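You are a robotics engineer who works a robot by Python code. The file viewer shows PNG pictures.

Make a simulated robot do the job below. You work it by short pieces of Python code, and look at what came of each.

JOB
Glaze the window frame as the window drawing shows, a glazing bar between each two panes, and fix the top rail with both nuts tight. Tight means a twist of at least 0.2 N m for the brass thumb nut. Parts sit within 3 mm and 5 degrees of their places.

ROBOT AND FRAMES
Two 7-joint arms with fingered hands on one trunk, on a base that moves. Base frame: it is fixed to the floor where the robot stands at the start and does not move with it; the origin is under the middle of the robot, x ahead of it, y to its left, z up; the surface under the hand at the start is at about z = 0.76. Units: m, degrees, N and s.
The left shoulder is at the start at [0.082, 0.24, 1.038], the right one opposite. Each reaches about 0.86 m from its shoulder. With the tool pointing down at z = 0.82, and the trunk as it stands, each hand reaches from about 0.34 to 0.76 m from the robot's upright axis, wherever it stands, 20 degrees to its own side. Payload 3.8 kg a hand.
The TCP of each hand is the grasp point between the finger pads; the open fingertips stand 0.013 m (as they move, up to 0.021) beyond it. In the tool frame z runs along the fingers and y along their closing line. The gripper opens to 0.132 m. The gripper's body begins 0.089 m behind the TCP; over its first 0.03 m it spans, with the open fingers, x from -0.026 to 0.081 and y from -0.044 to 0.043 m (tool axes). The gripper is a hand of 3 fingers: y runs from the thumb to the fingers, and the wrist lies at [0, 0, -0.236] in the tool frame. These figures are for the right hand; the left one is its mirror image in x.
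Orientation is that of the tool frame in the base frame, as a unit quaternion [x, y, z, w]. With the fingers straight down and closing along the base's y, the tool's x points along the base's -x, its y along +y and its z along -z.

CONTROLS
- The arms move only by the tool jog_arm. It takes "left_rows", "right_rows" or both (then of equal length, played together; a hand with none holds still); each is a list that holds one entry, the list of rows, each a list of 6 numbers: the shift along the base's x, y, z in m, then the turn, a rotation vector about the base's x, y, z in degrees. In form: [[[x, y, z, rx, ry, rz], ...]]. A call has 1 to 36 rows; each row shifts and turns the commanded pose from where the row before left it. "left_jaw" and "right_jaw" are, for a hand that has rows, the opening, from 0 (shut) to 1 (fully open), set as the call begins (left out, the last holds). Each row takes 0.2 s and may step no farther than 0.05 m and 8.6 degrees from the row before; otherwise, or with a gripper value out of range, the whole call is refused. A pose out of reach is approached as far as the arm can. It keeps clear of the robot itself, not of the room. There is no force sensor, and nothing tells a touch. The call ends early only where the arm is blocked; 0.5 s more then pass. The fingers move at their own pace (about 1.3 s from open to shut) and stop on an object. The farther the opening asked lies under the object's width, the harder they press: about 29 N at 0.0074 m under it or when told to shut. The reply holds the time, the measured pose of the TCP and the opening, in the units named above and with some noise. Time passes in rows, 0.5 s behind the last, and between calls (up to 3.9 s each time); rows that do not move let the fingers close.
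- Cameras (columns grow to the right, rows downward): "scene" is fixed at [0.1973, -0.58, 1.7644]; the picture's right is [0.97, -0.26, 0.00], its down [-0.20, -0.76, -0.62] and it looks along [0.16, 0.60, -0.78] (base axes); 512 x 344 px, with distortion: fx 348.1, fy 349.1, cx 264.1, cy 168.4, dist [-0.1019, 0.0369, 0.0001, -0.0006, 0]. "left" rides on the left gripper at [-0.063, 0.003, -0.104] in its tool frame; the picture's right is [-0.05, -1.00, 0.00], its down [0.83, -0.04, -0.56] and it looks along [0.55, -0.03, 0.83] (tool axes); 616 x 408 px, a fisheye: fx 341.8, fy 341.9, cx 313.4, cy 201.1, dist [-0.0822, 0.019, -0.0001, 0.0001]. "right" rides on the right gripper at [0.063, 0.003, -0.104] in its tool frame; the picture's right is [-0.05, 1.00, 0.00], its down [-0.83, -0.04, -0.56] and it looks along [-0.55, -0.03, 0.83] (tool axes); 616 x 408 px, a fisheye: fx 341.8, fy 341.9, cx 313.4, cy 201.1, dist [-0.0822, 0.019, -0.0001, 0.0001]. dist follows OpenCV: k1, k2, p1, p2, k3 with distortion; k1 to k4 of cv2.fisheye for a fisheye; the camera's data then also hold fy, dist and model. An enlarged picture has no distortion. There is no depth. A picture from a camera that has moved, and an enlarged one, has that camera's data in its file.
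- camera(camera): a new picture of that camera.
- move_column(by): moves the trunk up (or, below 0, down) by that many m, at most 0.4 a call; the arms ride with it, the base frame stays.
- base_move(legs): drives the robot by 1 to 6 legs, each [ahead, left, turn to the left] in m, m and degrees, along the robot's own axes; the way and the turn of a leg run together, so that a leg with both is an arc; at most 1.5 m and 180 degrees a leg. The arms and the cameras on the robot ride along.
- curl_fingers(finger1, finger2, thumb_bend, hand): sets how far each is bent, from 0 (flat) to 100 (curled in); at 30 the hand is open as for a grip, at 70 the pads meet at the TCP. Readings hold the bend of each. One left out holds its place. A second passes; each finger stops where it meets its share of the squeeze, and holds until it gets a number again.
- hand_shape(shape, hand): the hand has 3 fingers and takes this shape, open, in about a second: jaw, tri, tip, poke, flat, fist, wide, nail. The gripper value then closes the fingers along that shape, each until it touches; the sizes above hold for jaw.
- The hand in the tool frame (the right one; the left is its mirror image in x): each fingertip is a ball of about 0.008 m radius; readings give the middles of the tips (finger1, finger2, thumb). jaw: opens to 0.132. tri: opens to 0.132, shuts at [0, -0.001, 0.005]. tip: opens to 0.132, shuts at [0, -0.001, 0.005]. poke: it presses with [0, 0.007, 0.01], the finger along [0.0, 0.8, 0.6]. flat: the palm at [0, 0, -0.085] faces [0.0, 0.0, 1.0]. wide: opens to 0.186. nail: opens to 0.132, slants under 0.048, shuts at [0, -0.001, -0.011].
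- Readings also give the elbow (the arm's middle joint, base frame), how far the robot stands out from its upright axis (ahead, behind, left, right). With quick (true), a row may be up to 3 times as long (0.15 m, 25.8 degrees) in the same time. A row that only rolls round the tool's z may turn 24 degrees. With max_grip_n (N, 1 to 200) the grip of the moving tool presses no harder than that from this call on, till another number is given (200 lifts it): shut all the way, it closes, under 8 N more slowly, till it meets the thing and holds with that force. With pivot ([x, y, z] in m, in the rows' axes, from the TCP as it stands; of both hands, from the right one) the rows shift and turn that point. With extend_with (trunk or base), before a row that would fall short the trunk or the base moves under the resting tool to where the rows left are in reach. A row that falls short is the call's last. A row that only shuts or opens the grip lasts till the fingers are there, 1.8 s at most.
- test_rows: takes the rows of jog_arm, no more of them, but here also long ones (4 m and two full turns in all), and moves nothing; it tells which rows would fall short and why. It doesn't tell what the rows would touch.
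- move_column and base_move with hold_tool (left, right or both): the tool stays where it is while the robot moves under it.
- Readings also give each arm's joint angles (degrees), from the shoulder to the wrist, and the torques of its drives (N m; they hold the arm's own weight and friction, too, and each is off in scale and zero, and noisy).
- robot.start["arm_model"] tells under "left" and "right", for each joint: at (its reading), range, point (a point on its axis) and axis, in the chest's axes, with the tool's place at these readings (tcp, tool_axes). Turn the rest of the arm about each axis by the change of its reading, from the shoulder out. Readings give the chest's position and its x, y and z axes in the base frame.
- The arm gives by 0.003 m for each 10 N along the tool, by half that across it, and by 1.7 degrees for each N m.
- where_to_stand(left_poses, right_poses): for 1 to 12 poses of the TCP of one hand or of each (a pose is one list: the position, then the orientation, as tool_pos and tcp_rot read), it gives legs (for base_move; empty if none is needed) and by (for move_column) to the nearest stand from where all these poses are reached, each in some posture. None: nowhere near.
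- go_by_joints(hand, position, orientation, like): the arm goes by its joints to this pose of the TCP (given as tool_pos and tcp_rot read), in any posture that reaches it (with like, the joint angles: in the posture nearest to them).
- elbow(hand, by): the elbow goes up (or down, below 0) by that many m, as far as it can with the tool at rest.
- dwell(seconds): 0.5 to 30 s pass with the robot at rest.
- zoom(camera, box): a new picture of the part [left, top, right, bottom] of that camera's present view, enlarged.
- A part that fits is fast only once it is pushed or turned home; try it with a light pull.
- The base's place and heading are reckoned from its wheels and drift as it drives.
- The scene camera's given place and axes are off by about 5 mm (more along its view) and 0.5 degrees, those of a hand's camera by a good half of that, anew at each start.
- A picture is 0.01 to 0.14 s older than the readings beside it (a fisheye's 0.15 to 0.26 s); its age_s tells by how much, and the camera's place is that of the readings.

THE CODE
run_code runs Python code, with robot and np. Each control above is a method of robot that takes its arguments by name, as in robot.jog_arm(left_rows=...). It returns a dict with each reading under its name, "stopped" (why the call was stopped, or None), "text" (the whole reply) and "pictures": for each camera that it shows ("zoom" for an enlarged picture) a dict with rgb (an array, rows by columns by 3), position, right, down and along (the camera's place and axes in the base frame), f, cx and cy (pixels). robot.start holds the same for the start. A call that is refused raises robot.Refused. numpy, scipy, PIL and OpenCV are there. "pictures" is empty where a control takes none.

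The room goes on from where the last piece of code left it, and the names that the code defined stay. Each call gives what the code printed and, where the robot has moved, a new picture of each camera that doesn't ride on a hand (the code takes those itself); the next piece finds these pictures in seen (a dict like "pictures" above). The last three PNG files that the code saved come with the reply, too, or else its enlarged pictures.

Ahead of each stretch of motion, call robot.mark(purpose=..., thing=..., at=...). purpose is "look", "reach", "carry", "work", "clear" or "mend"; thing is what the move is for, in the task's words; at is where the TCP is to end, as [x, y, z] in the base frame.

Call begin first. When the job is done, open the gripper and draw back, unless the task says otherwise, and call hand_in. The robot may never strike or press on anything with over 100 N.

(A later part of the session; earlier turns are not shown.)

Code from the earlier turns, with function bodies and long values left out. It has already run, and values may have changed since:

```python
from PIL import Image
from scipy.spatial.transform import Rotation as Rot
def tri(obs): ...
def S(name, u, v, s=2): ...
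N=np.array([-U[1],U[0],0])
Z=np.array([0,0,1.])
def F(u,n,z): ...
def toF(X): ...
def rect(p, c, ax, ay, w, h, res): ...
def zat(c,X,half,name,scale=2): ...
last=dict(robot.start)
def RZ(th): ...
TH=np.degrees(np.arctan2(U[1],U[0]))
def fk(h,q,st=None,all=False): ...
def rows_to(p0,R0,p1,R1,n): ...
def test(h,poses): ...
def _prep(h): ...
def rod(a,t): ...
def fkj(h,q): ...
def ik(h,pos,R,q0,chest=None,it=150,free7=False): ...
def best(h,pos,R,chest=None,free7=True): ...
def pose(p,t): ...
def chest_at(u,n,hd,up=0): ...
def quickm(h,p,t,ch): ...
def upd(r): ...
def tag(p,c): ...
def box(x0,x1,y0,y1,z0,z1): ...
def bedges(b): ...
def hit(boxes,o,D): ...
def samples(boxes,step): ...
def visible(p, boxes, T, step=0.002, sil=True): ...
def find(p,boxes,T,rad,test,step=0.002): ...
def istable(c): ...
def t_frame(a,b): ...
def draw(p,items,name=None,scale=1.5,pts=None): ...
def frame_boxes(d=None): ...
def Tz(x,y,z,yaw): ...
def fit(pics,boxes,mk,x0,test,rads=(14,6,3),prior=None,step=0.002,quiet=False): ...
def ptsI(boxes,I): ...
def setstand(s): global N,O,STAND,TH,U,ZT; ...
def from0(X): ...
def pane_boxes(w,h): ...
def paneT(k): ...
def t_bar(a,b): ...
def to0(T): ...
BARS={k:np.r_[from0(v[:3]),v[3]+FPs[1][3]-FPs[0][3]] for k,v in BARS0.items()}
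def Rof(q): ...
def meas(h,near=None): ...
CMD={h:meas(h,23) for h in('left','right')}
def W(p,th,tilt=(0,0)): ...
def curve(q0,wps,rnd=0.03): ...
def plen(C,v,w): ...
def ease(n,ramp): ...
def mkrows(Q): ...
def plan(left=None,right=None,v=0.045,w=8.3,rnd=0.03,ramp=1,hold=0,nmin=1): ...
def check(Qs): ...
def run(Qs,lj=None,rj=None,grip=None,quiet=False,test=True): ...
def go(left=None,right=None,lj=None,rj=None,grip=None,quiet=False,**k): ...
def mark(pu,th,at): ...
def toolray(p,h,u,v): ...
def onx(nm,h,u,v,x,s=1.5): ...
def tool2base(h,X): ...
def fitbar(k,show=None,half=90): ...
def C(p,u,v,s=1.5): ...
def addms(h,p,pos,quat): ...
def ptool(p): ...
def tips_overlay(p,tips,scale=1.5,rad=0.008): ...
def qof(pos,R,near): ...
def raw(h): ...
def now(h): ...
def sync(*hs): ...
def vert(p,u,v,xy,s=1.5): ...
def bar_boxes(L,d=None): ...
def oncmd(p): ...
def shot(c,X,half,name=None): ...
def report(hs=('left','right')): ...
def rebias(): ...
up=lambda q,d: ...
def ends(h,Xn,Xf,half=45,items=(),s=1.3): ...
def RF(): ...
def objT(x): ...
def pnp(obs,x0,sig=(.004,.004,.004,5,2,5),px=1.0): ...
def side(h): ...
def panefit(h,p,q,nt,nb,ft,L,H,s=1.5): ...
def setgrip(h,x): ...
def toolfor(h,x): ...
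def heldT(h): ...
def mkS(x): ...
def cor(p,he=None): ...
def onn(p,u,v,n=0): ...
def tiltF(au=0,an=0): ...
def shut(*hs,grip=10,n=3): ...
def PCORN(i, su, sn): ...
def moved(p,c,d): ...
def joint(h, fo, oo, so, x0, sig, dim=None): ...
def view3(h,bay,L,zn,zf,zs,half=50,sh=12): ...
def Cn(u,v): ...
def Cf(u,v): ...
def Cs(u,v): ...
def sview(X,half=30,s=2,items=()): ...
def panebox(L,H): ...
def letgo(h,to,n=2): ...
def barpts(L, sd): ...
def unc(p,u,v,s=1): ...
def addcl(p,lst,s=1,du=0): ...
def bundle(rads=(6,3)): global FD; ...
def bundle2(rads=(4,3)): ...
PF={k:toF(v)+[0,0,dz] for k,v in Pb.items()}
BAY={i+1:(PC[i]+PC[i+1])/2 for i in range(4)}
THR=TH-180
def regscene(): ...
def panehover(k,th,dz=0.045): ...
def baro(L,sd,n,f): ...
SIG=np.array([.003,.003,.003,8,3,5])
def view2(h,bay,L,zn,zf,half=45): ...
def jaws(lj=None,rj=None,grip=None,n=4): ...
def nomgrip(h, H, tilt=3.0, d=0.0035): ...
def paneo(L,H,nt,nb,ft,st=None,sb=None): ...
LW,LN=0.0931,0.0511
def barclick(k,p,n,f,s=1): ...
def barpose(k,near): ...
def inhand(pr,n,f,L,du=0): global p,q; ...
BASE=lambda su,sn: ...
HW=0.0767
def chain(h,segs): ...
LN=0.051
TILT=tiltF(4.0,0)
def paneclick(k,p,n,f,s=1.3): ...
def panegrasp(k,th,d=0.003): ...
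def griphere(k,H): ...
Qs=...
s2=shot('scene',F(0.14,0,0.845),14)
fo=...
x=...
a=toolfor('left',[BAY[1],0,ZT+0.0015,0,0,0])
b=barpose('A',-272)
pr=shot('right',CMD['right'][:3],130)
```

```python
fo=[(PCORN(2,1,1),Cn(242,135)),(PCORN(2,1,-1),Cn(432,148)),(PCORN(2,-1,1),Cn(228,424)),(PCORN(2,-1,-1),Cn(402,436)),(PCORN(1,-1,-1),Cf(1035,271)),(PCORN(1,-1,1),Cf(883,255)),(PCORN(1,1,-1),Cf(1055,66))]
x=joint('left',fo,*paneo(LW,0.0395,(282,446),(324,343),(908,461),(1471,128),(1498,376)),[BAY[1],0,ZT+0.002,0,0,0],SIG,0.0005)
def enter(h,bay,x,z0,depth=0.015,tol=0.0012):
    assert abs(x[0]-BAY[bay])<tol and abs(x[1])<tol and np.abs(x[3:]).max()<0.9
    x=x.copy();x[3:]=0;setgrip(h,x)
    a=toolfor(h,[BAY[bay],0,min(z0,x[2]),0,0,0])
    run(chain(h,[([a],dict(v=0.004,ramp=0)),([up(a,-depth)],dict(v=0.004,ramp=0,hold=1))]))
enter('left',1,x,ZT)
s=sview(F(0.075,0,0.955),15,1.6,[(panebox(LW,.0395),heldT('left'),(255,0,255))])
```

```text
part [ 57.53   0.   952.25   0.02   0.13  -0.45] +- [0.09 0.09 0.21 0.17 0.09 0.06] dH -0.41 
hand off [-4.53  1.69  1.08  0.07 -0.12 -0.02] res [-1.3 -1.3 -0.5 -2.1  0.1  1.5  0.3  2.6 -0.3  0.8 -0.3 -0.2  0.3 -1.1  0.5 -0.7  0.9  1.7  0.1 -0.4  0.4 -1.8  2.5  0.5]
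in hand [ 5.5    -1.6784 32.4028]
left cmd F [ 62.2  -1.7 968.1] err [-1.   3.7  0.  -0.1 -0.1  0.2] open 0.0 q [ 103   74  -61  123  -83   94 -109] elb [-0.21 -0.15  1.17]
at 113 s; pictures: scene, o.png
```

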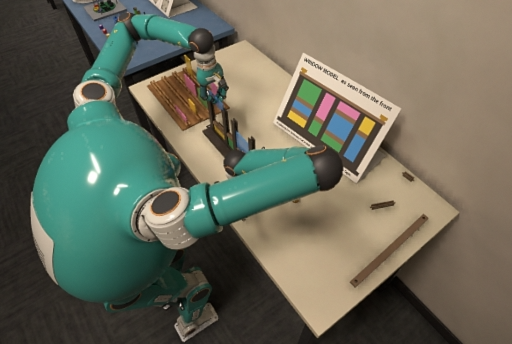

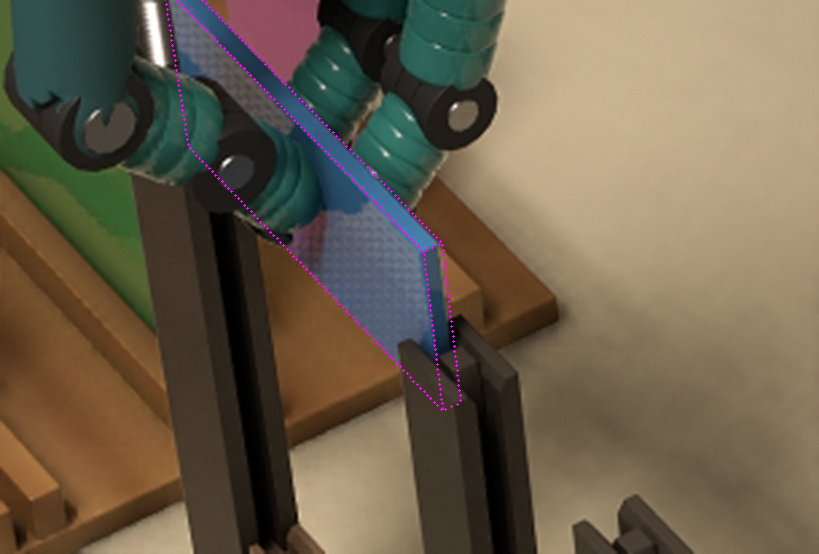

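```python
b=CMD['left'].copy();b[2]=0.8655
go([b],v=0.016)
assert abs(now('left')[2]-b[2])<0.004
mark('clear','blue pane in bay 1; right hand grips its bar',b)
jaws(lj=0.0135,rj=0,grip=15,n=5)
s2=shot('scene',F(0.056,0,0.85),16);pr=shot('right',CMD['right'][:3],130)
a=draw(s2,[(panebox(LW,.0395),objT([BAY[1],0,0.8275,0,0,0]),(255,0,255))],None,1.78)
Image.fromarray(np.hstack([pr['rgb'],a[:616]])).save('o.png')
```

```text
left cmd F [ 62.2  -1.7 865.5] err [-1.2  2.6 -0.2 -0.2 -0.1  0.3] open 0.0 q [  92   72  -68  125  -97   85 -107] elb [-0.21 -0.14  1.12]
open 0.0134 0.0097
at 117 s; pictures: scene, o.png
```

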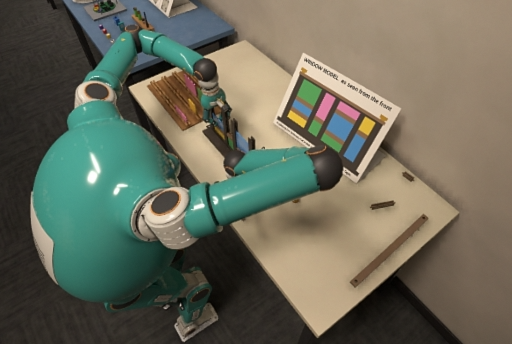

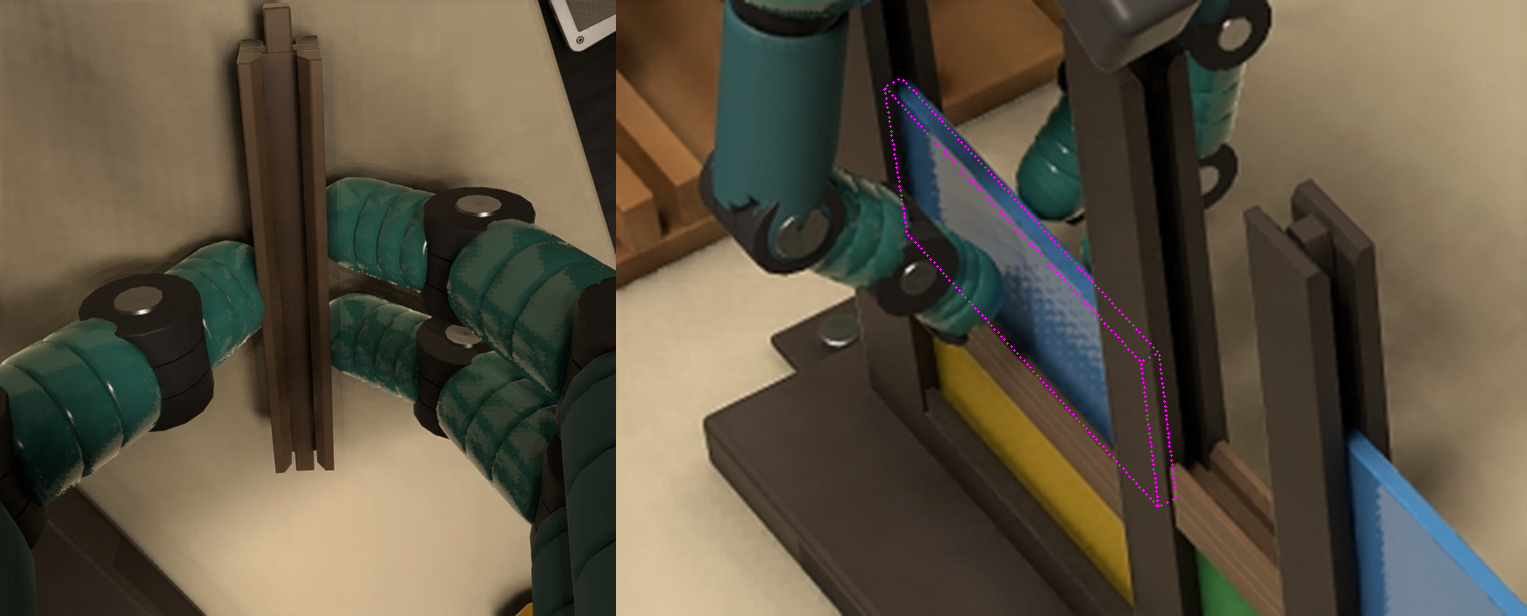

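```python
inhand(pr,[(237,64),(323,57),(241,40),(318,36),(276,7)],[(276,472),(334,469),(304,470)],LW,0)
PF['greenW']=np.array([-0.131,0.0388,0.840])
L=CMD['left'];R_=CMD['right']
a=W(F(*PF['greenW'])+0.035*Z,TH,TILT);b=toolfor('right',[BAY[1]-0.0005,0,ZT+0.008+0.005,0,0,0])
mark('carry','long glazing bar to bay 1; left hand to the tall green pane',b)
go([up(L,0.135),W(up(a,0.125)[:3],TH,TILT),a],[up(R_,0.17),W(F(0.27,-0.05,1.015),THR-5),up(b,0.035),b],rnd={'left':0.035,'right':0.03},ramp=2,hold=2)
p,q=view2('right',1,LW,0.96,0.96);pl=shot('left',F(*PF['greenW'])+0.01*N,130)
Image.fromarray(np.hstack([p['rgb'],q['rgb'],pl['rgb']])).save('o.png')
```

```text
pose [ 364.19 -115.4   765.11    2.32   -0.49  -25.07] +- [0.13 0.11 0.39 0.5  0.37 0.1 ] res [ 0.6 -0.8 -1.   1.5  0.9 -0.9 -1.6 -1.   0.9  0.6 -0.3  0.2 -0.3 -0.1  0.9  0.4]
in hand [-0.7451 -0.2921  8.6104]
left cmd F [-131.    38.8  875. ] err [-2.   3.7 -0.1 -0.2  0.   0.2] open 0.0134 q [  84   93  -65  107  -86   78 -146] elb [-0.27 -0.24  1.15]
right cmd F [ 56.7   0.1 972.3] err [-0.8 -1.  -1.4 -0.1  0.  -0.3] open 0.0096 q [138   9 -91  59 -59  84  77] elb [ 0.34 -0.08  1.23]
at 120 s; pictures: scene, o.png
```

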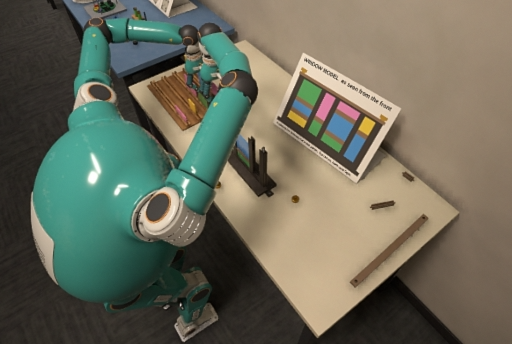

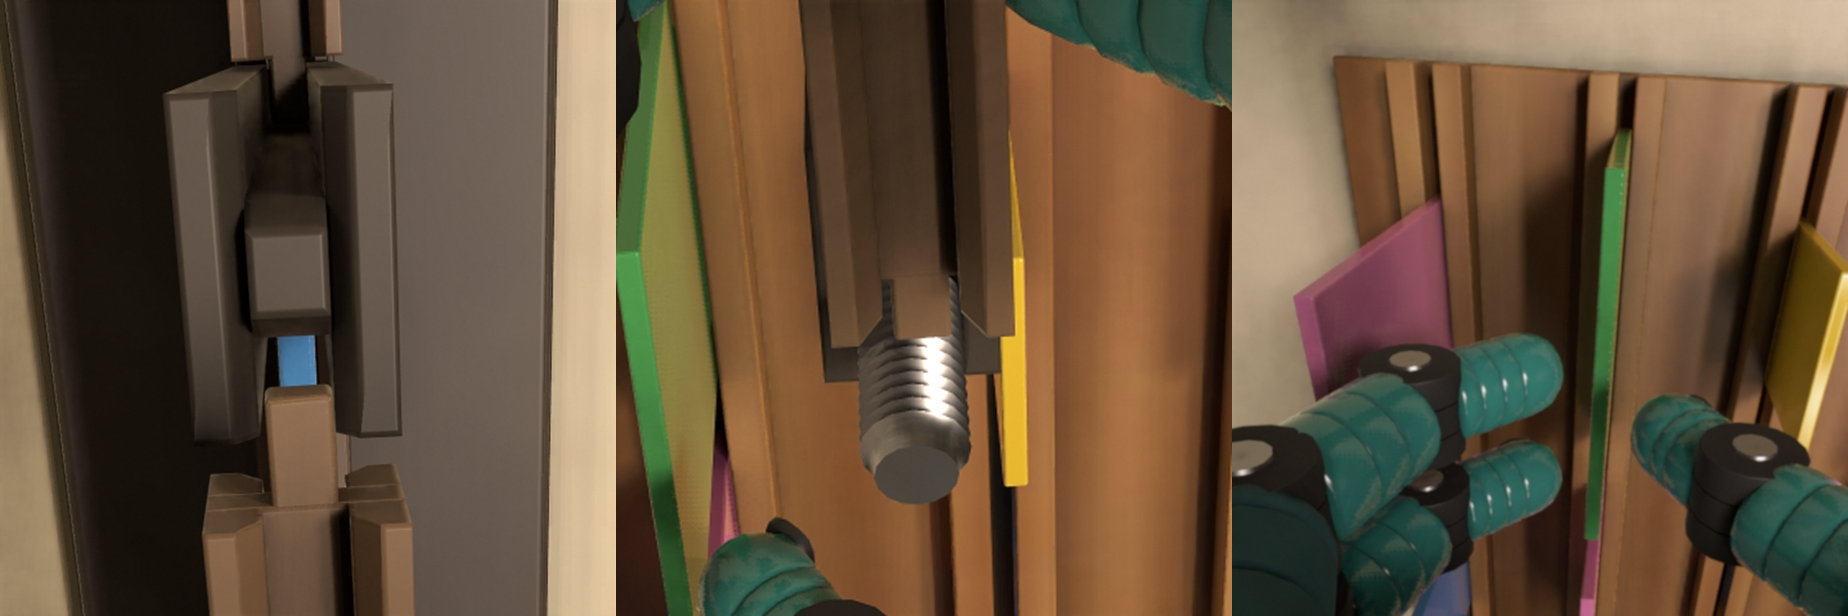

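```python
fo=[(PCORN(2,1,1),Cn(165,95)),(PCORN(2,1,-1),Cn(393,84)),(PCORN(2,-1,1),Cn(194,444)),(PCORN(2,-1,-1),Cn(402,435)),(PCORN(1,-1,1),Cf(826,382)),(PCORN(1,-1,-1),Cf(1000,373))]
x=joint('right',fo,baro(LW,1,[(202,535),(412,525),(210,475),(398,464),(299,398)],[(832,347),(1015,336),(923,337)]),[],[BAY[1],0,ZT+0.013,0,0,0],SIG)
paneclick('greenW',pl,(1614-1232,169),(1592-1232,539),1)
assert abs(x[0]-BAY[1])<0.002
setgrip('right',x)
g=panegrasp('greenW',TH);a=toolfor('right',[BAY[1],0,ZT+0.008+0.001,0,0,0])
mark('work','long glazing bar into bay 1',a)
go([up(g,0.022),g],[a],v={'left':0.013,'right':0.004},rnd=0.005,hold=2)
p,q=view2('right',1,LW,0.958,0.958,half=46);pl=shot('left',CMD['left'][:3]+0.01*N,150)
Image.fromarray(np.hstack([p['rgb'],q['rgb'],pl['rgb']])).save('o.png')
```

```text
part [ 56.07  -0.66 963.67   0.37  -1.18   0.42] +- [0.07 0.05 0.22 0.25 0.18 0.05] dH 0.0 
hand off [-0.06 -0.69 -0.74 -0.12 -0.06  0.11] res [-0.8 -0.5  0.  -0.2  0.9  1.   0.1  0.1 -1.3 -0.1  1.2 -0.4  0.4  1.8 -0.4 -0.3  1.8 -1.1 -1.7 -0.7  0.1 -0.3 -0.  -0.5 -0.6 -0.9  0.4  1.8]
greenW [-132.7   38.6  840.7] len 93.3 moved [-1.7 -0.2  0.7]
in hand [-0.6907  0.3709  8.6695]
left cmd F [-132.7   39.9  837.8] err [-0.8  3.5 -0.1 -0.1  0.1  0. ] open 0.0134 q [  81   91  -66  106  -89   74 -146] elb [-0.27 -0.24  1.14]
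right cmd F [ 57.4   0.8 968.3] err [-1.2 -1.8 -1.4  0.  -0.1  0. ] open 0.0096 q [137  10 -91  60 -59  82  77] elb [ 0.35 -0.07  1.23]
at 122 s; pictures: scene, o.png
```

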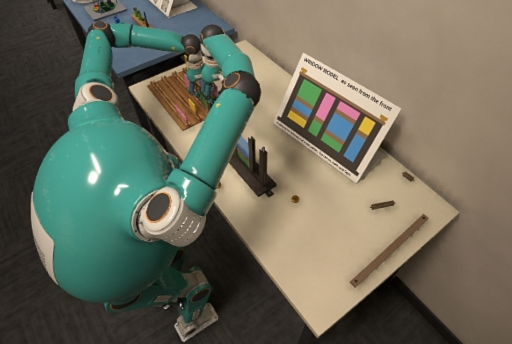

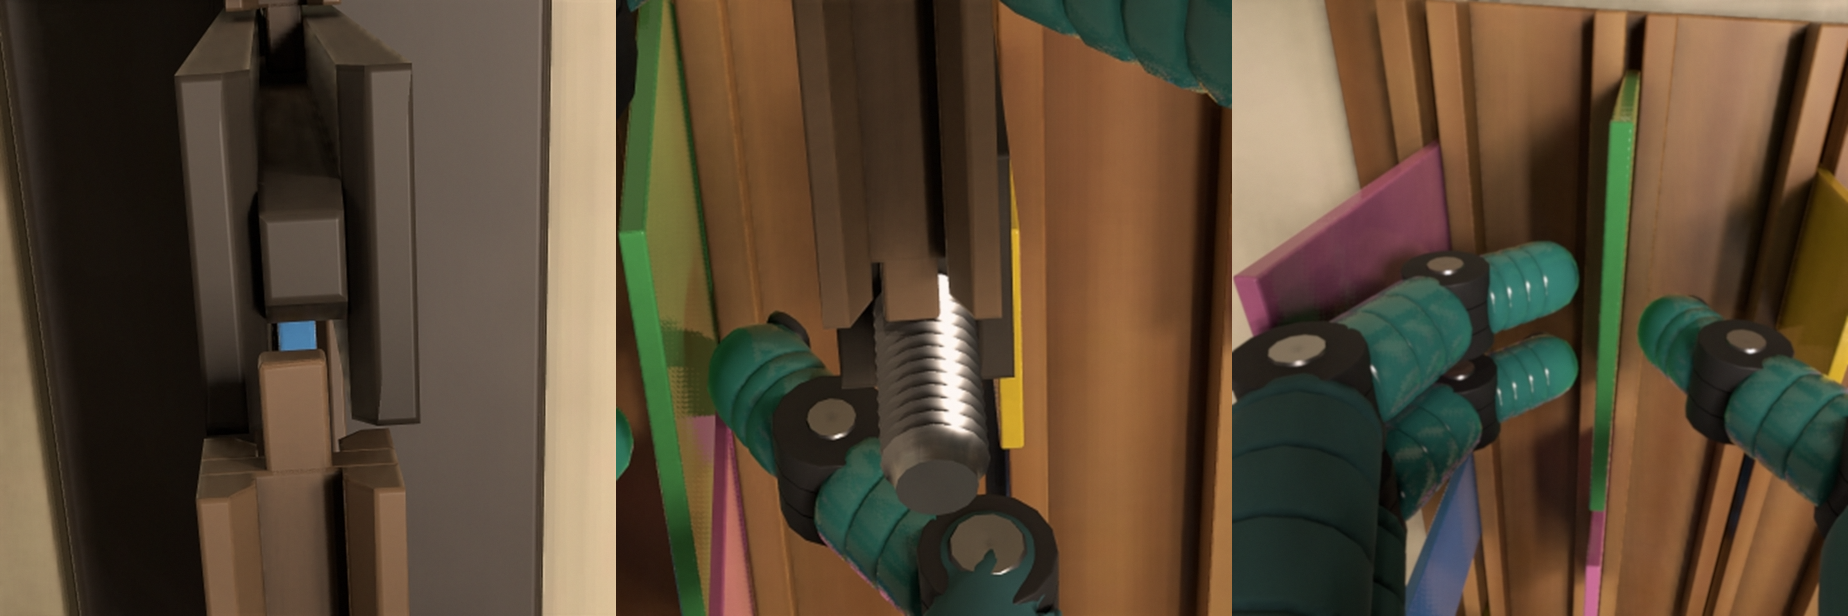

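```python
fo=[(PCORN(2,1,1),Cn(176,77)),(PCORN(2,1,-1),Cn(412,66)),(PCORN(2,-1,1),Cn(206,433)),(PCORN(2,-1,-1),Cn(420,422)),(PCORN(1,-1,1),Cf(842,389)),(PCORN(1,-1,-1),Cf(1014,376))]
x=joint('right',fo,baro(LW,1,[(196,500),(406,490),(204,439),(390,429),(293,364)],[(824,328),(1002,317),(914,318)]),[],[BAY[1],0,ZT+0.009,0,0,0],SIG)
enter('right',1,x,ZT+0.009,0.019,0.0014)
p,q=view2('right',1,LW,0.945,0.945,half=46);Image.fromarray(np.hstack([p['rgb'],q['rgb']])).save('o.png')
```

```text
part [ 57.02   1.04 960.19  -0.27  -0.04   0.14] +- [0.07 0.05 0.22 0.25 0.18 0.05] dH 0.0 
hand off [ 0.47  0.41 -0.15 -0.22 -0.06  0.02] res [-0.4  0.1 -0.4 -1.7  1.4  1.7 -0.2  0.6 -0.8 -1.   0.4  0.4  0.5  2.  -0.7 -0.3  1.3 -0.  -0.5 -0.8 -0.3 -1.   0.3 -0.6  0.1 -1.  -0.7  1.8]
in hand [-0.1738 -0.6354  8.1163]
right cmd F [ 56.8  -0.2 948.8] err [-1.9 -1.4 -1.3 -0.  -0.1 -0.1] open 0.0096 q [135   9 -92  62 -60  80  78] elb [ 0.35 -0.08  1.22]
at 123 s; pictures: scene, o.png
```

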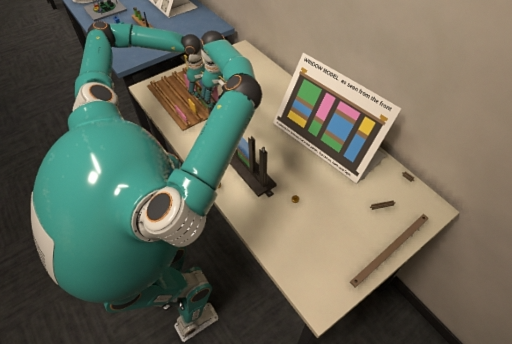

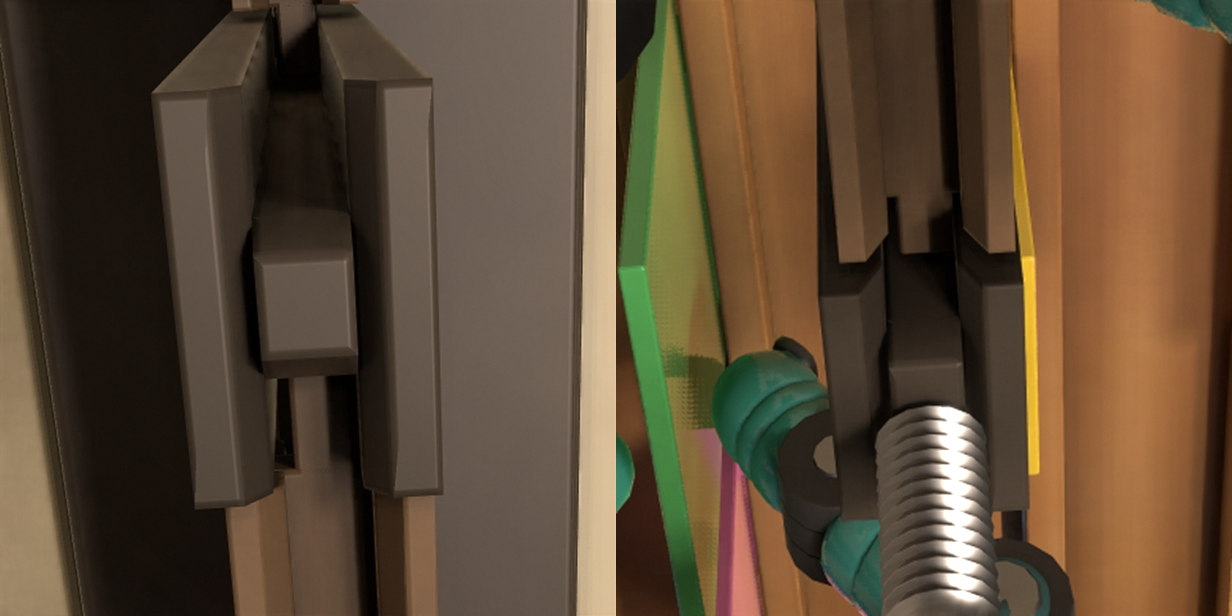

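```python
zb=toF(heldT('right')[1])[2];c=CMD['right']+np.r_[0.0004*N,0,0,0]
run(chain('right',[([up(c,0.882-zb)],dict(v=0.016)),([up(c,0.8692-zb)],dict(v=0.005,ramp=0))]))
assert last['right_opening']>0.005 and abs(now('right')[2]-CMD['right'][2])<0.004
mark('clear','long bar in bay 1; left hand grips the green pane',CMD['right'])
jaws(lj=0,rj=0.027,grip=25,n=3);assert last['left_opening']<0.004
def chest_at(u,n,hd,up=0):
    b=F(u,n,0);Rz=Rot.from_euler('z',TH+90+hd,degrees=True).as_matrix()
    return b+Rz@np.array([0.046-up*0.29,0,1.049+up]), Rz@Rot.from_euler('y',29-up*107,degrees=True).as_matrix()
KR={'C':(BARS['C'][:3],-183),'F':(BARS['F'][:3],-241),'b3':(F(.2185,0,.9),THR),'b4':(F(.3,0,.98),THR),'b4d':(F(.3,0,.88),THR),'rail':(F(.77,.186,.77),-157),'railp':(F(.1675,0,.99),THR),'nut2':(F(.4466,.055,.77),0),'sR':(F(.335,0,.97),0)}
KL={'pinkS':(F(-.135,-.07,.8),TH),'yelN':(F(-.135,-.015,.82),TH),'b3':(F(.2185,0,1.0),TH),'b4':(F(.3,0,1.04),TH),'nut1':(F(.238,-.128,.77),0),'sL':(F(0,0,.98),0)}
print(toF(np.r_[last['robot x, y, heading'][:2],0]),list(KR),list(KL))
for upz in (0.06,0.0):
  for u0,n0,hd in [(0.45,-0.34,35),(0.42,-0.33,35),(0.42,-0.31,28),(0.45,-0.30,25),(0.40,-0.30,30),(0.45,-0.32,30)]:
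    ch=chest_at(u0,n0,hd,upz)
    print(upz,u0,n0,hd,[quickm('right',*v,ch) for v in KR.values()],[quickm('left',*v,ch) for v in KL.values()])
```

```text
right cmd F [ 56.8   0.2 877.3] err [-0.5 -2.1 -0.1 -0.1 -0.1  0. ] open 0.0092 q [130   7 -96  63 -64  74  79] elb [ 0.34 -0.06  1.18]
open 0.0002 0.028
[ 0.2644 -0.4294  0.    ] ['C', 'F', 'b3', 'b4', 'b4d', 'rail', 'railp', 'nut2', 'sR'] ['pinkS', 'yelN', 'b3', 'b4', 'nut1', 'sL']
0.06 0.45 -0.34 35 [43, 38, 34, 20, 17, 23, 28, 6, 13] [33, 31, 19, 18, 12, 19]
0.06 0.42 -0.33 35 [40, 41, 27, 14, 11, 21, 29, 2, 7] [33, 31, 19, 19, 11, 19]
0.06 0.42 -0.31 28 [41, 40, 32, 18, 15, 26, 29, 4, 11] [38, 32, 19, 19, 2, 18]
0.06 0.45 -0.3 25 [40, 39, 34, 25, 23, 24, 29, 8, 18] [41, 35, 18, 18, -25, 18]
0.06 0.4 -0.3 30 [38, 42, 25, 12, 9, 22, 30, -18, 5] [36, 32, 20, 19, 3, 19]
0.06 0.45 -0.32 30 [41, 39, 34, 23, 20, 26, 28, 7, 16] [36, 32, 18, 18, 4, 18]
0.0 0.45 -0.34 35 [33, 34, 28, 22, 15, 26, 22, -13, 15] [27, 25, 16, 15, 6, 14]
0.0 0.42 -0.33 35 [29, 36, 25, 16, 9, 26, 22, -51, 9] [27, 24, 16, 15, 5, 14]
0.0 0.42 -0.31 28 [35, 34, 29, 20, 13, 26, 23, -32, 13] [32, 26, 16, 15, -35, 13]
0.0 0.45 -0.3 25 [33, 33, 29, 25, 21, 18, 23, 1, 20] [37, 29, 15, 15, -80, 11]
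0.0 0.4 -0.3 30 [31, 36, 24, 14, 7, 26, 23, -74, 7] [31, 26, 16, 16, -27, 14]
0.0 0.45 -0.32 30 [35, 34, 29, 24, 18, 25, 22, -5, 17] [30, 25, 15, 15, -18, 13]
at 127 s; pictures: scene
```

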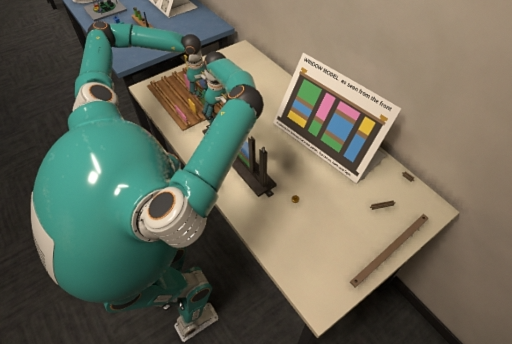

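```python
griphere('greenW',HW)
L=CMD['left'];R_=CMD['right']
a=toolfor('left',[BAY[1]+0.0055,-0.0017,ZT+0.003,0.8,0,0]);b=W(F(0.68,-0.03,0.98),-215)
mark('carry','tall green pane to bay 1',a)
go([up(L,0.235),up(a,0.04),a],[up(R_,0.13),W(F(0.45,-0.02,1.01),-235),b],rnd={'left':0.04,'right':0.03},ramp=2,hold=2)
p,q,s=view3('left',1,LW,0.97,1.0,0.985,half=52,sh=18)
s2=shot('scene',F(0.056,0,0.86),14);draw(s2,[(bar_boxes(LW),objT([BAY[1],0,0.869,0,0,0]),(0,255,0))],'o2',1.5);
```

```text
in hand [-0.     -6.056  73.5464]
left cmd F [  62.    -1.4 1027.5] err [-0.3  2.4 -1.  -0.  -0.3  0. ] open 0.0001 q [ 108   74  -57  117  -75  100 -111] elb [-0.2  -0.15  1.19]
right cmd F [680. -30. 980.] err [-1.1 -2.4 -2.4 -0.   0.1 -0.2] open 0.028 q [121 113 -93 116 -74  88  -4] elb [ 0.8  -0.31  1.21]
at 131 s; pictures: scene, o.png, o2.png
```

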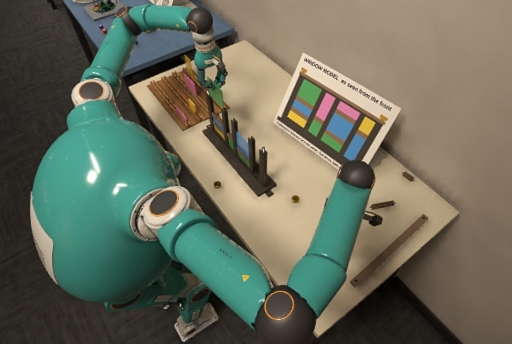

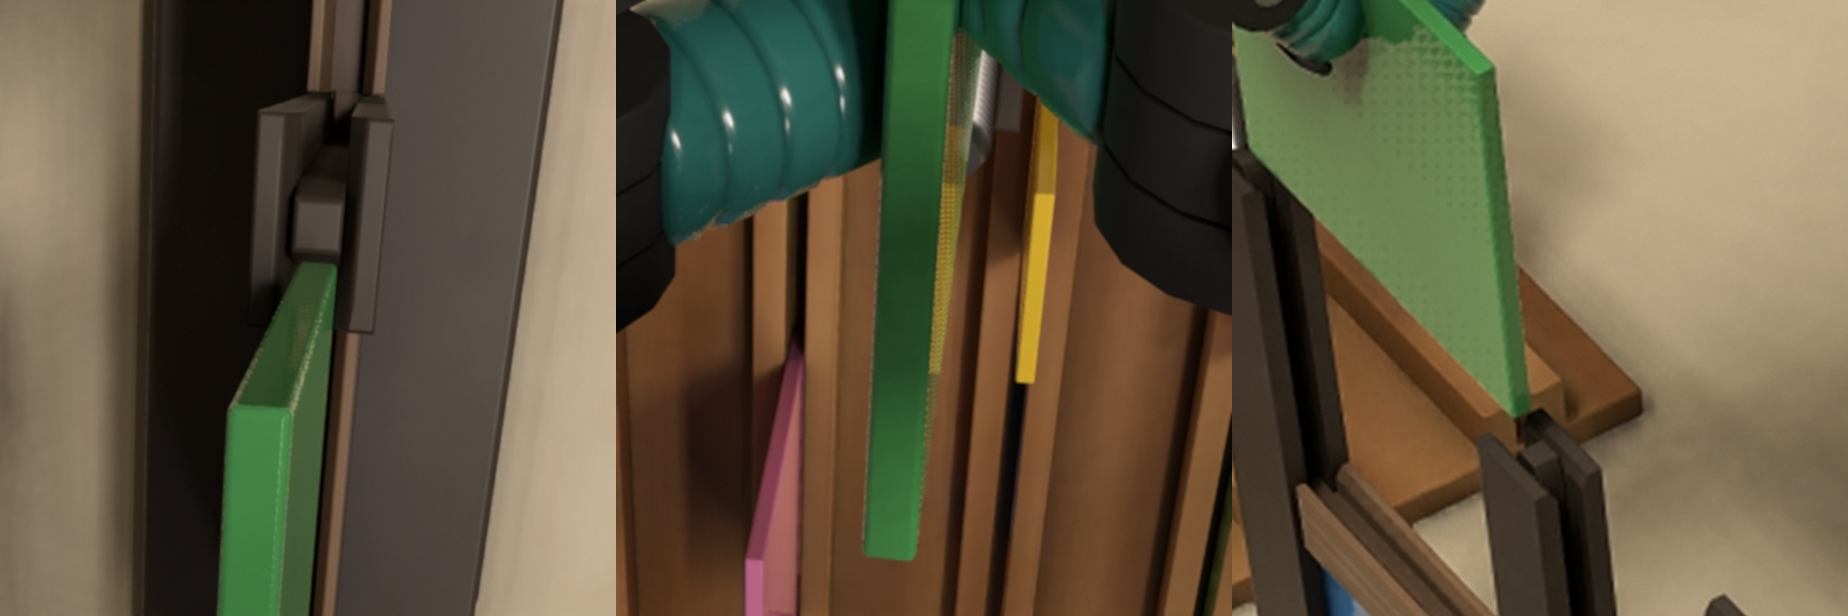

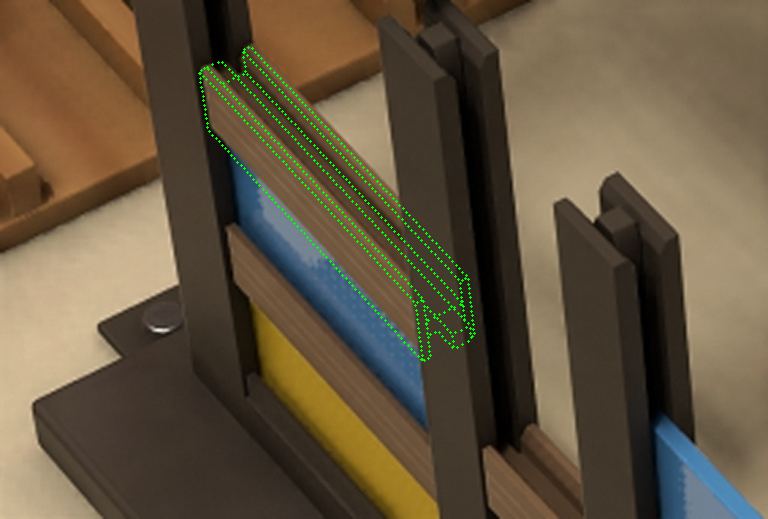

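```python
fo=[(PCORN(2,1,1),Cn(258,114)),(PCORN(2,1,-1),Cn(393,121)),(PCORN(2,-1,1),Cn(248,323)),(PCORN(2,-1,-1),Cn(375,331)),(PCORN(1,-1,-1),Cf(1019,133))]
x=joint('left',fo,*paneo(LW,HW,(260,407),(319,264),(889,559),(1487,71),(1522,414)),[BAY[1],0,ZT+0.006,0,0,0],SIG,0.0005)
setgrip('left',x)
a=toolfor('left',[BAY[1],0,ZT+0.0012,0,0,0])
mark('work','tall green pane into bay 1',a)
go([a],v=0.004,hold=2)
p,q,s=view3('left',1,LW,0.97,1.0,0.985,half=52,sh=18)
```

```text
part [ 58.07  -0.53 957.73  -1.14  -0.88  -0.05] +- [0.11 0.12 0.28 0.13 0.1  0.08] dH -0.47 
hand off [-4.92  2.18  0.52 -0.13 -0.07  0.  ] res [ 0.3 -2.8  1.4 -1.3 -1.2  2.6 -1.2  3.2  0.5 -1.3 -0.  -0.2  0.1  0.3  0.  -0.  -0.4 -0.7  0.5  0.6]
in hand [ 3.929  -4.5746 69.6258]
left cmd F [  61.5   -2.3 1021.6] err [-0.2  2.9 -0.1 -0.2 -0.1  0.4] open 0.0001 q [ 108   74  -58  119  -77  100 -110] elb [-0.2  -0.14  1.19]
at 133 s; pictures: scene, o.png
```

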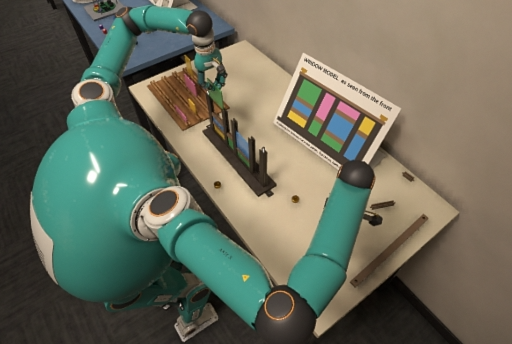

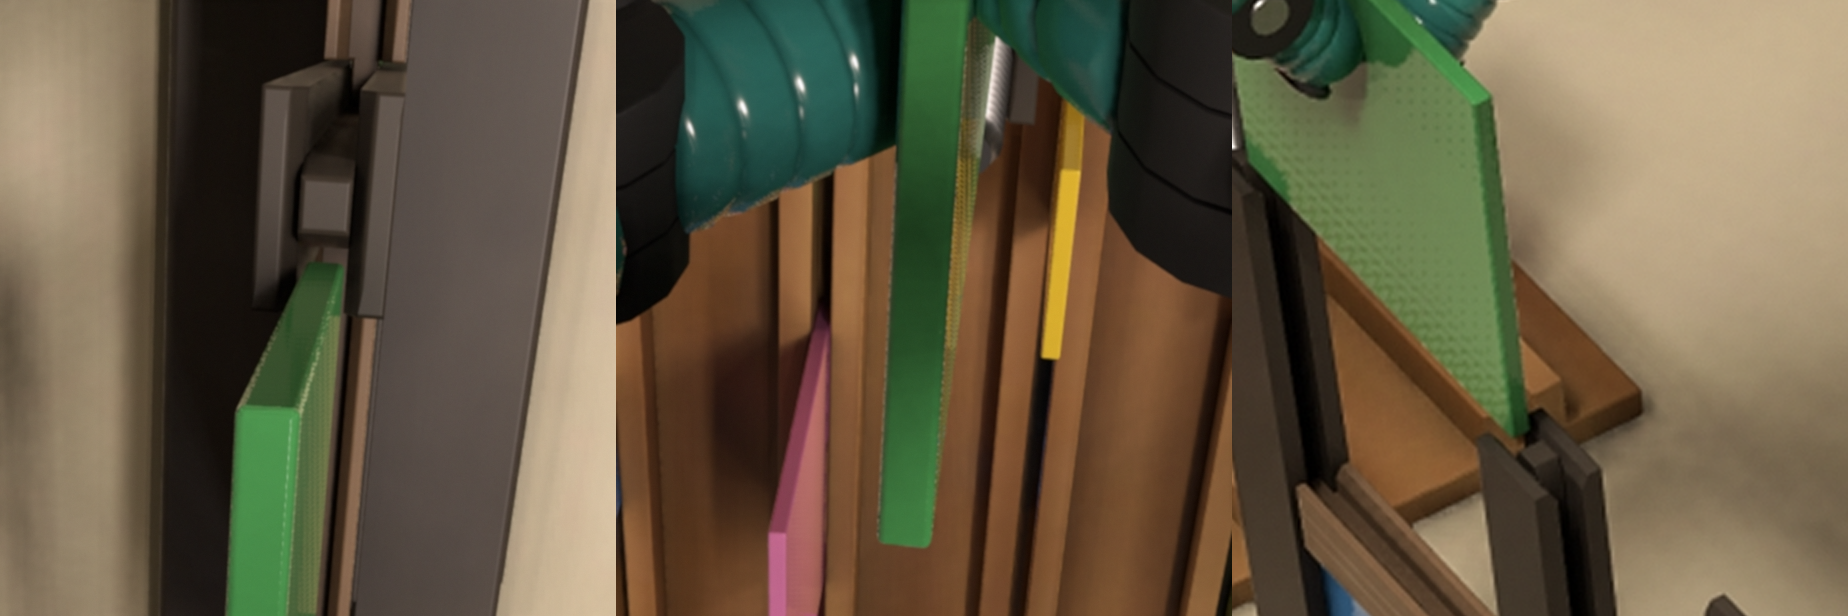

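```python
fo=[(PCORN(2,1,1),Cn(264,86)),(PCORN(2,1,-1),Cn(404,96)),(PCORN(2,-1,1),Cn(253,308)),(PCORN(2,-1,-1),Cn(383,317)),(PCORN(1,-1,-1),Cf(1034,125))]
x=joint('left',fo,*paneo(LW,HW,(267,407),(324,264),(904,546),(1484,101),(1521,433)),[BAY[1],0,ZT+0.002,0,0,0],SIG,0.0005)
enter('left',1,x,ZT,0.02)
s=sview(F(0.075,0,0.965),18,1.6,[(panebox(LW,HW),heldT('left'),(255,0,255))])
```

```text
part [ 55.88  -0.28 952.42  -0.16   0.36  -0.01] +- [0.11 0.12 0.28 0.14 0.1  0.08] dH -0.5 
hand off [-5.08  2.14  1.14 -0.11 -0.03 -0.01] res [-0.9 -0.6  1.5 -2.1 -1.2  2.2  1.   2.2 -0.1 -1.2 -0.1 -0.2 -0.3  0.1  0.  -0.  -0.7 -0.7 -0.4  0.7]
in hand [ 4.5543 -4.8011 69.0953]
left cmd F [ 62.1  -2.  999.9] err [-1.   3.6 -1.4 -0.1 -0.2  0.5] open 0.0001 q [ 105   74  -58  120  -79   98 -110] elb [-0.21 -0.14  1.18]
at 134 s; pictures: scene, o.png
```

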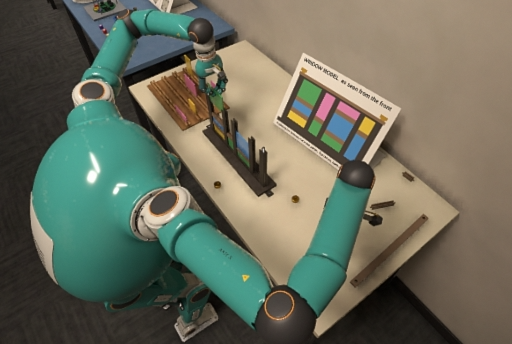

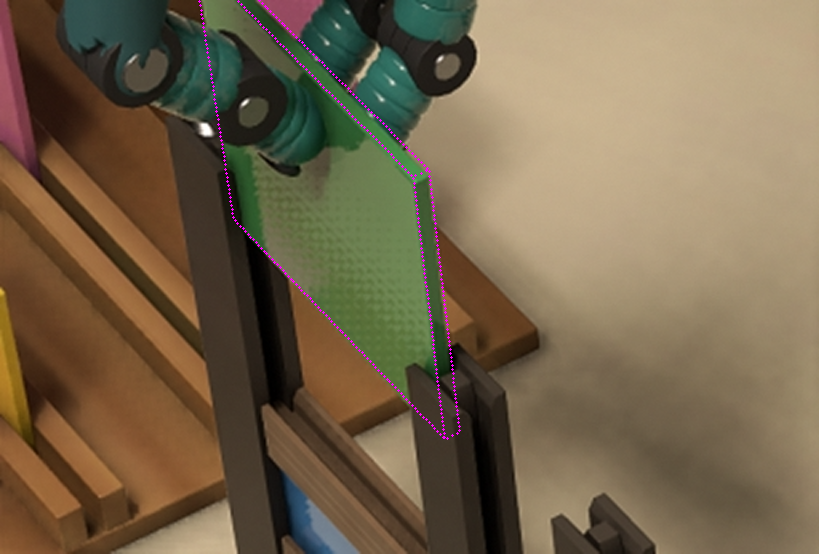

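```python
def sethome(h,z,v=0.016):
    zb=toF(heldT(h)[1])[2];c=CMD[h].copy()
    run(chain(h,[([up(c,z+0.011-zb)],dict(v=v)),([up(c,z-zb)],dict(v=0.005,ramp=0))]))
    assert abs(now(h)[2]-CMD[h][2])<0.005
sethome('left',0.8715)
mark('clear','tall green pane in bay 1',CMD['left'])
jaws(lj=0.014,n=2)
PF['pinkN']=np.array([-0.1327,0.0938,0.864])
L=CMD['left'];a=W(F(*PF['pinkN'])+0.032*Z,TH,TILT)
mark('reach','narrow pink pane',a)
go([up(L,0.06),W(up(a,0.1)[:3],TH,TILT),a],rnd=0.03,ramp=2,hold=1)
pl=shot('left',F(*PF['pinkN']),100)
s2=shot('scene',F(0.056,0,0.9),18);b=draw(s2,[(panebox(LW,HW),objT([BAY[1],0,0.871,0,0,0]),(255,0,255))],None,1.78)
Image.fromarray(np.hstack([pl['rgb'],b[:616]])).save('o.png')
```

```text
left cmd F [ 62.1  -2.  940.7] err [-0.4  3.2  1.1 -0.2 -0.2  0.2] open 0.0001 q [ 101   74  -63  123  -86   92 -109] elb [-0.21 -0.14  1.16]
open 0.0143 0.028
left cmd F [-132.7   93.8  896. ] err [-0.3  3.2 -0.9 -0.3 -0.1  0.1] open 0.0142 q [  89   84  -64   93  -87   84 -152] elb [-0.25 -0.2   1.14]
at 140 s; pictures: scene, o.png
```

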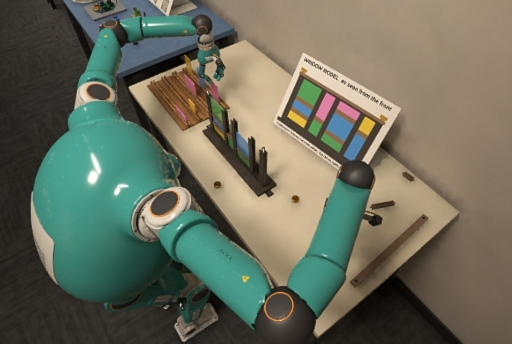

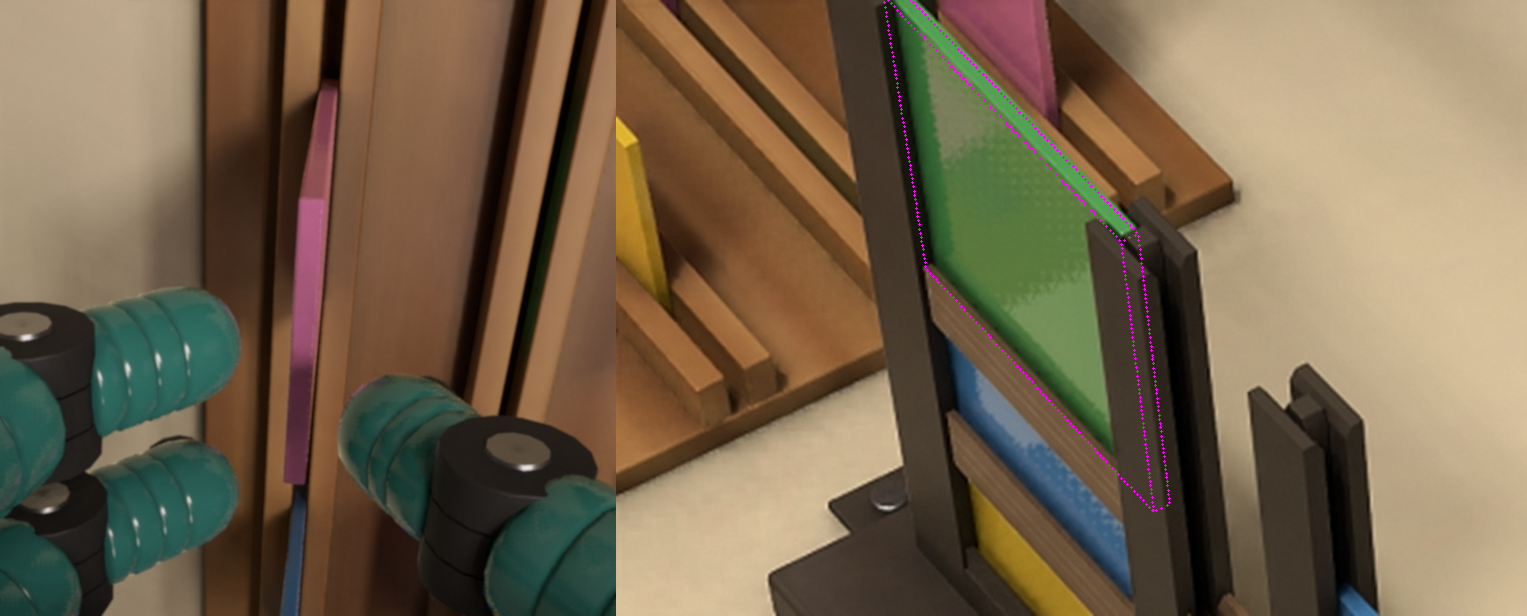

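```python
paneclick('pinkN',pl,(312,199),(294,483),1)
g=panegrasp('pinkN',TH)
go([up(g,0.02),g],v=0.015,rnd=0.005,hold=1)
pl=shot('left',CMD['left'][:3],100)
Image.fromarray(draw(pl,[(pane_boxes(LN,0.1),paneT('pinkN'),(255,255,255))],None,1)).save('o.png')
```

```text
pinkN [-133.    92.9  861.3] len 50.5 moved [-0.3 -0.9 -2.7]
left cmd F [-133.    94.2  858.4] err [-1.8  3.2  0.1 -0.2  0.  -0.2] open 0.0142 q [  85   83  -65   93  -89   80 -151] elb [-0.25 -0.2   1.13]
at 141 s; pictures: scene, o.png
```

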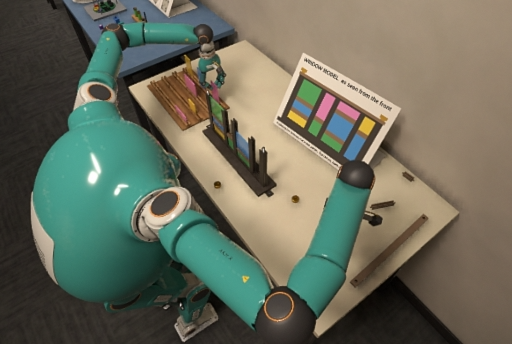

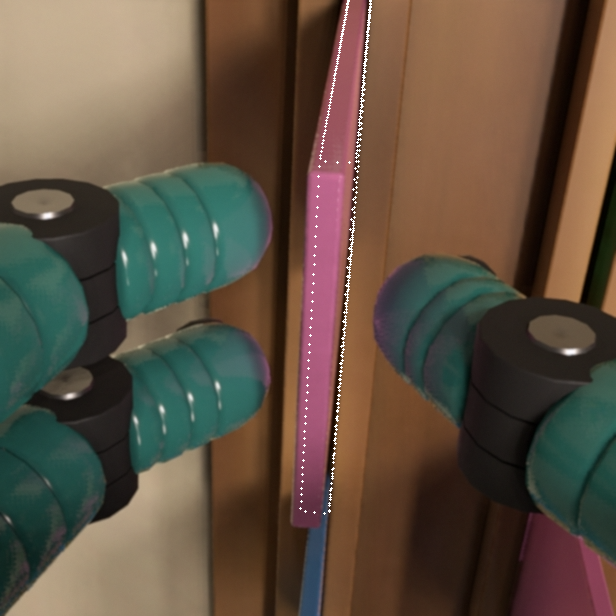

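```python
jaws(lj=0,grip=25,n=3);assert last['left_opening']<0.004
PF['pinkN']+=[-0.0006,0.0008,0.0015];HT=0.101
griphere('pinkN',HT)
L=CMD['left'];a=toolfor('left',[BAY[2]+0.005,-0.0017,ZT+0.004,1.0,0,0])
mark('carry','narrow pink pane to bay 2',a)
go([up(L,0.16),W(F(-0.06,0.06,1.088),TH,TILT),up(a,0.035),a],rnd=0.035,ramp=2,hold=2)
p,q,s=view3('left',2,LN,0.985,1.035,1.0,half=60,sh=22)
```

```text
open 0.0019 0.028
in hand [ 0.6    -6.729  96.3505]
left cmd F [ 143.1   -2.9 1051.3] err [-0.3  2.4  0.  -0.2 -0.   0. ] open 0.0018 q [ 119   62  -63  112  -73  100 -101] elb [-0.14 -0.1   1.22]
at 146 s; pictures: scene, o.png
```

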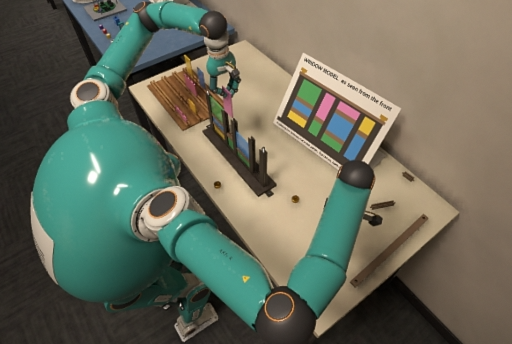

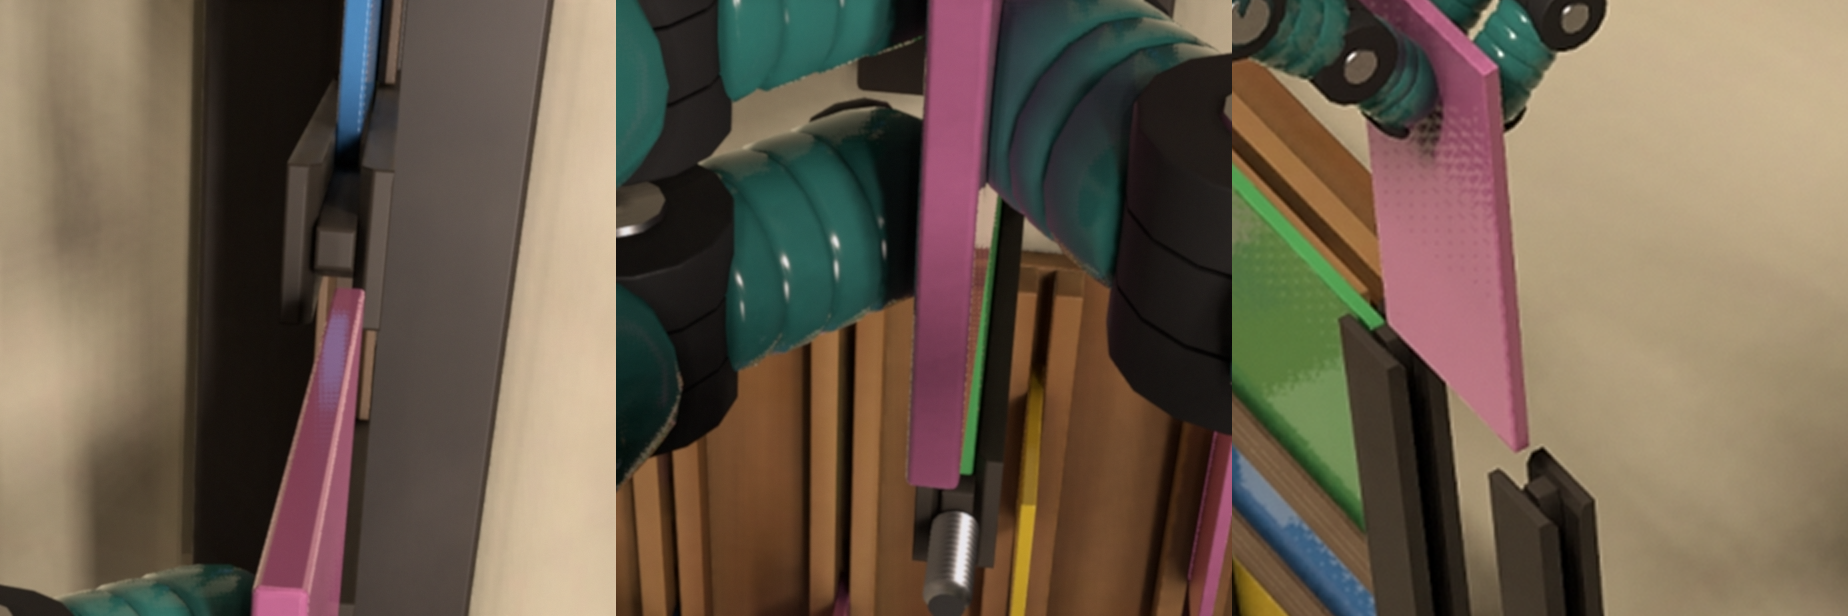

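```python
fo=[(PCORN(3,1,1),Cn(288,165)),(PCORN(3,1,-1),Cn(394,172)),(PCORN(3,-1,1),Cn(280,322)),(PCORN(3,-1,-1),Cn(380,330)),(PCORN(1,-1,-1),Cf(993,566)),(PCORN(1,-1,1),Cf(913,560)),(PCORN(1,1,-1),Cf(1003,462))]
x=joint('left',fo,*paneo(LN,HT,(279,588),(349,290),(933,487),(1490,71),(1522,448)),[BAY[2],0,ZT+0.006,0,0,0],SIG,0.002)
setgrip('left',x)
a=toolfor('left',[BAY[2],0,ZT+0.0012,0,0,0])
mark('work','narrow pink pane into bay 2',a)
go([a],v=0.004,hold=2)
p,q,s=view3('left',2,LN,0.985,1.03,0.998,half=60,sh=22)
```

```text
part [139.08  -2.51 960.94  -0.8   -0.32   0.32] +- [0.18 0.14 0.42 0.13 0.1  0.12] dH -0.18 
hand off [-4.54  2.03  1.35  0.14  0.03  0.15] res [-0.1 -1.1  0.8 -0.9 -0.8  1.9  0.1  1.2  0.9  1.  -0.9 -1.   0.5 -0.2  0.1 -0.  -0.6 -0.2  0.  -0.3 -0.1 -0.8 -1.3  0.3]
in hand [ 4.0185 -7.0254 90.0627]
left cmd F [ 142.    -1.7 1042.2] err [-0.4  3.1 -0.5 -0.1 -0.4  0. ] open 0.0018 q [ 118   62  -63  114  -74  100 -102] elb [-0.14 -0.1   1.21]
at 147 s; pictures: scene, o.png
```

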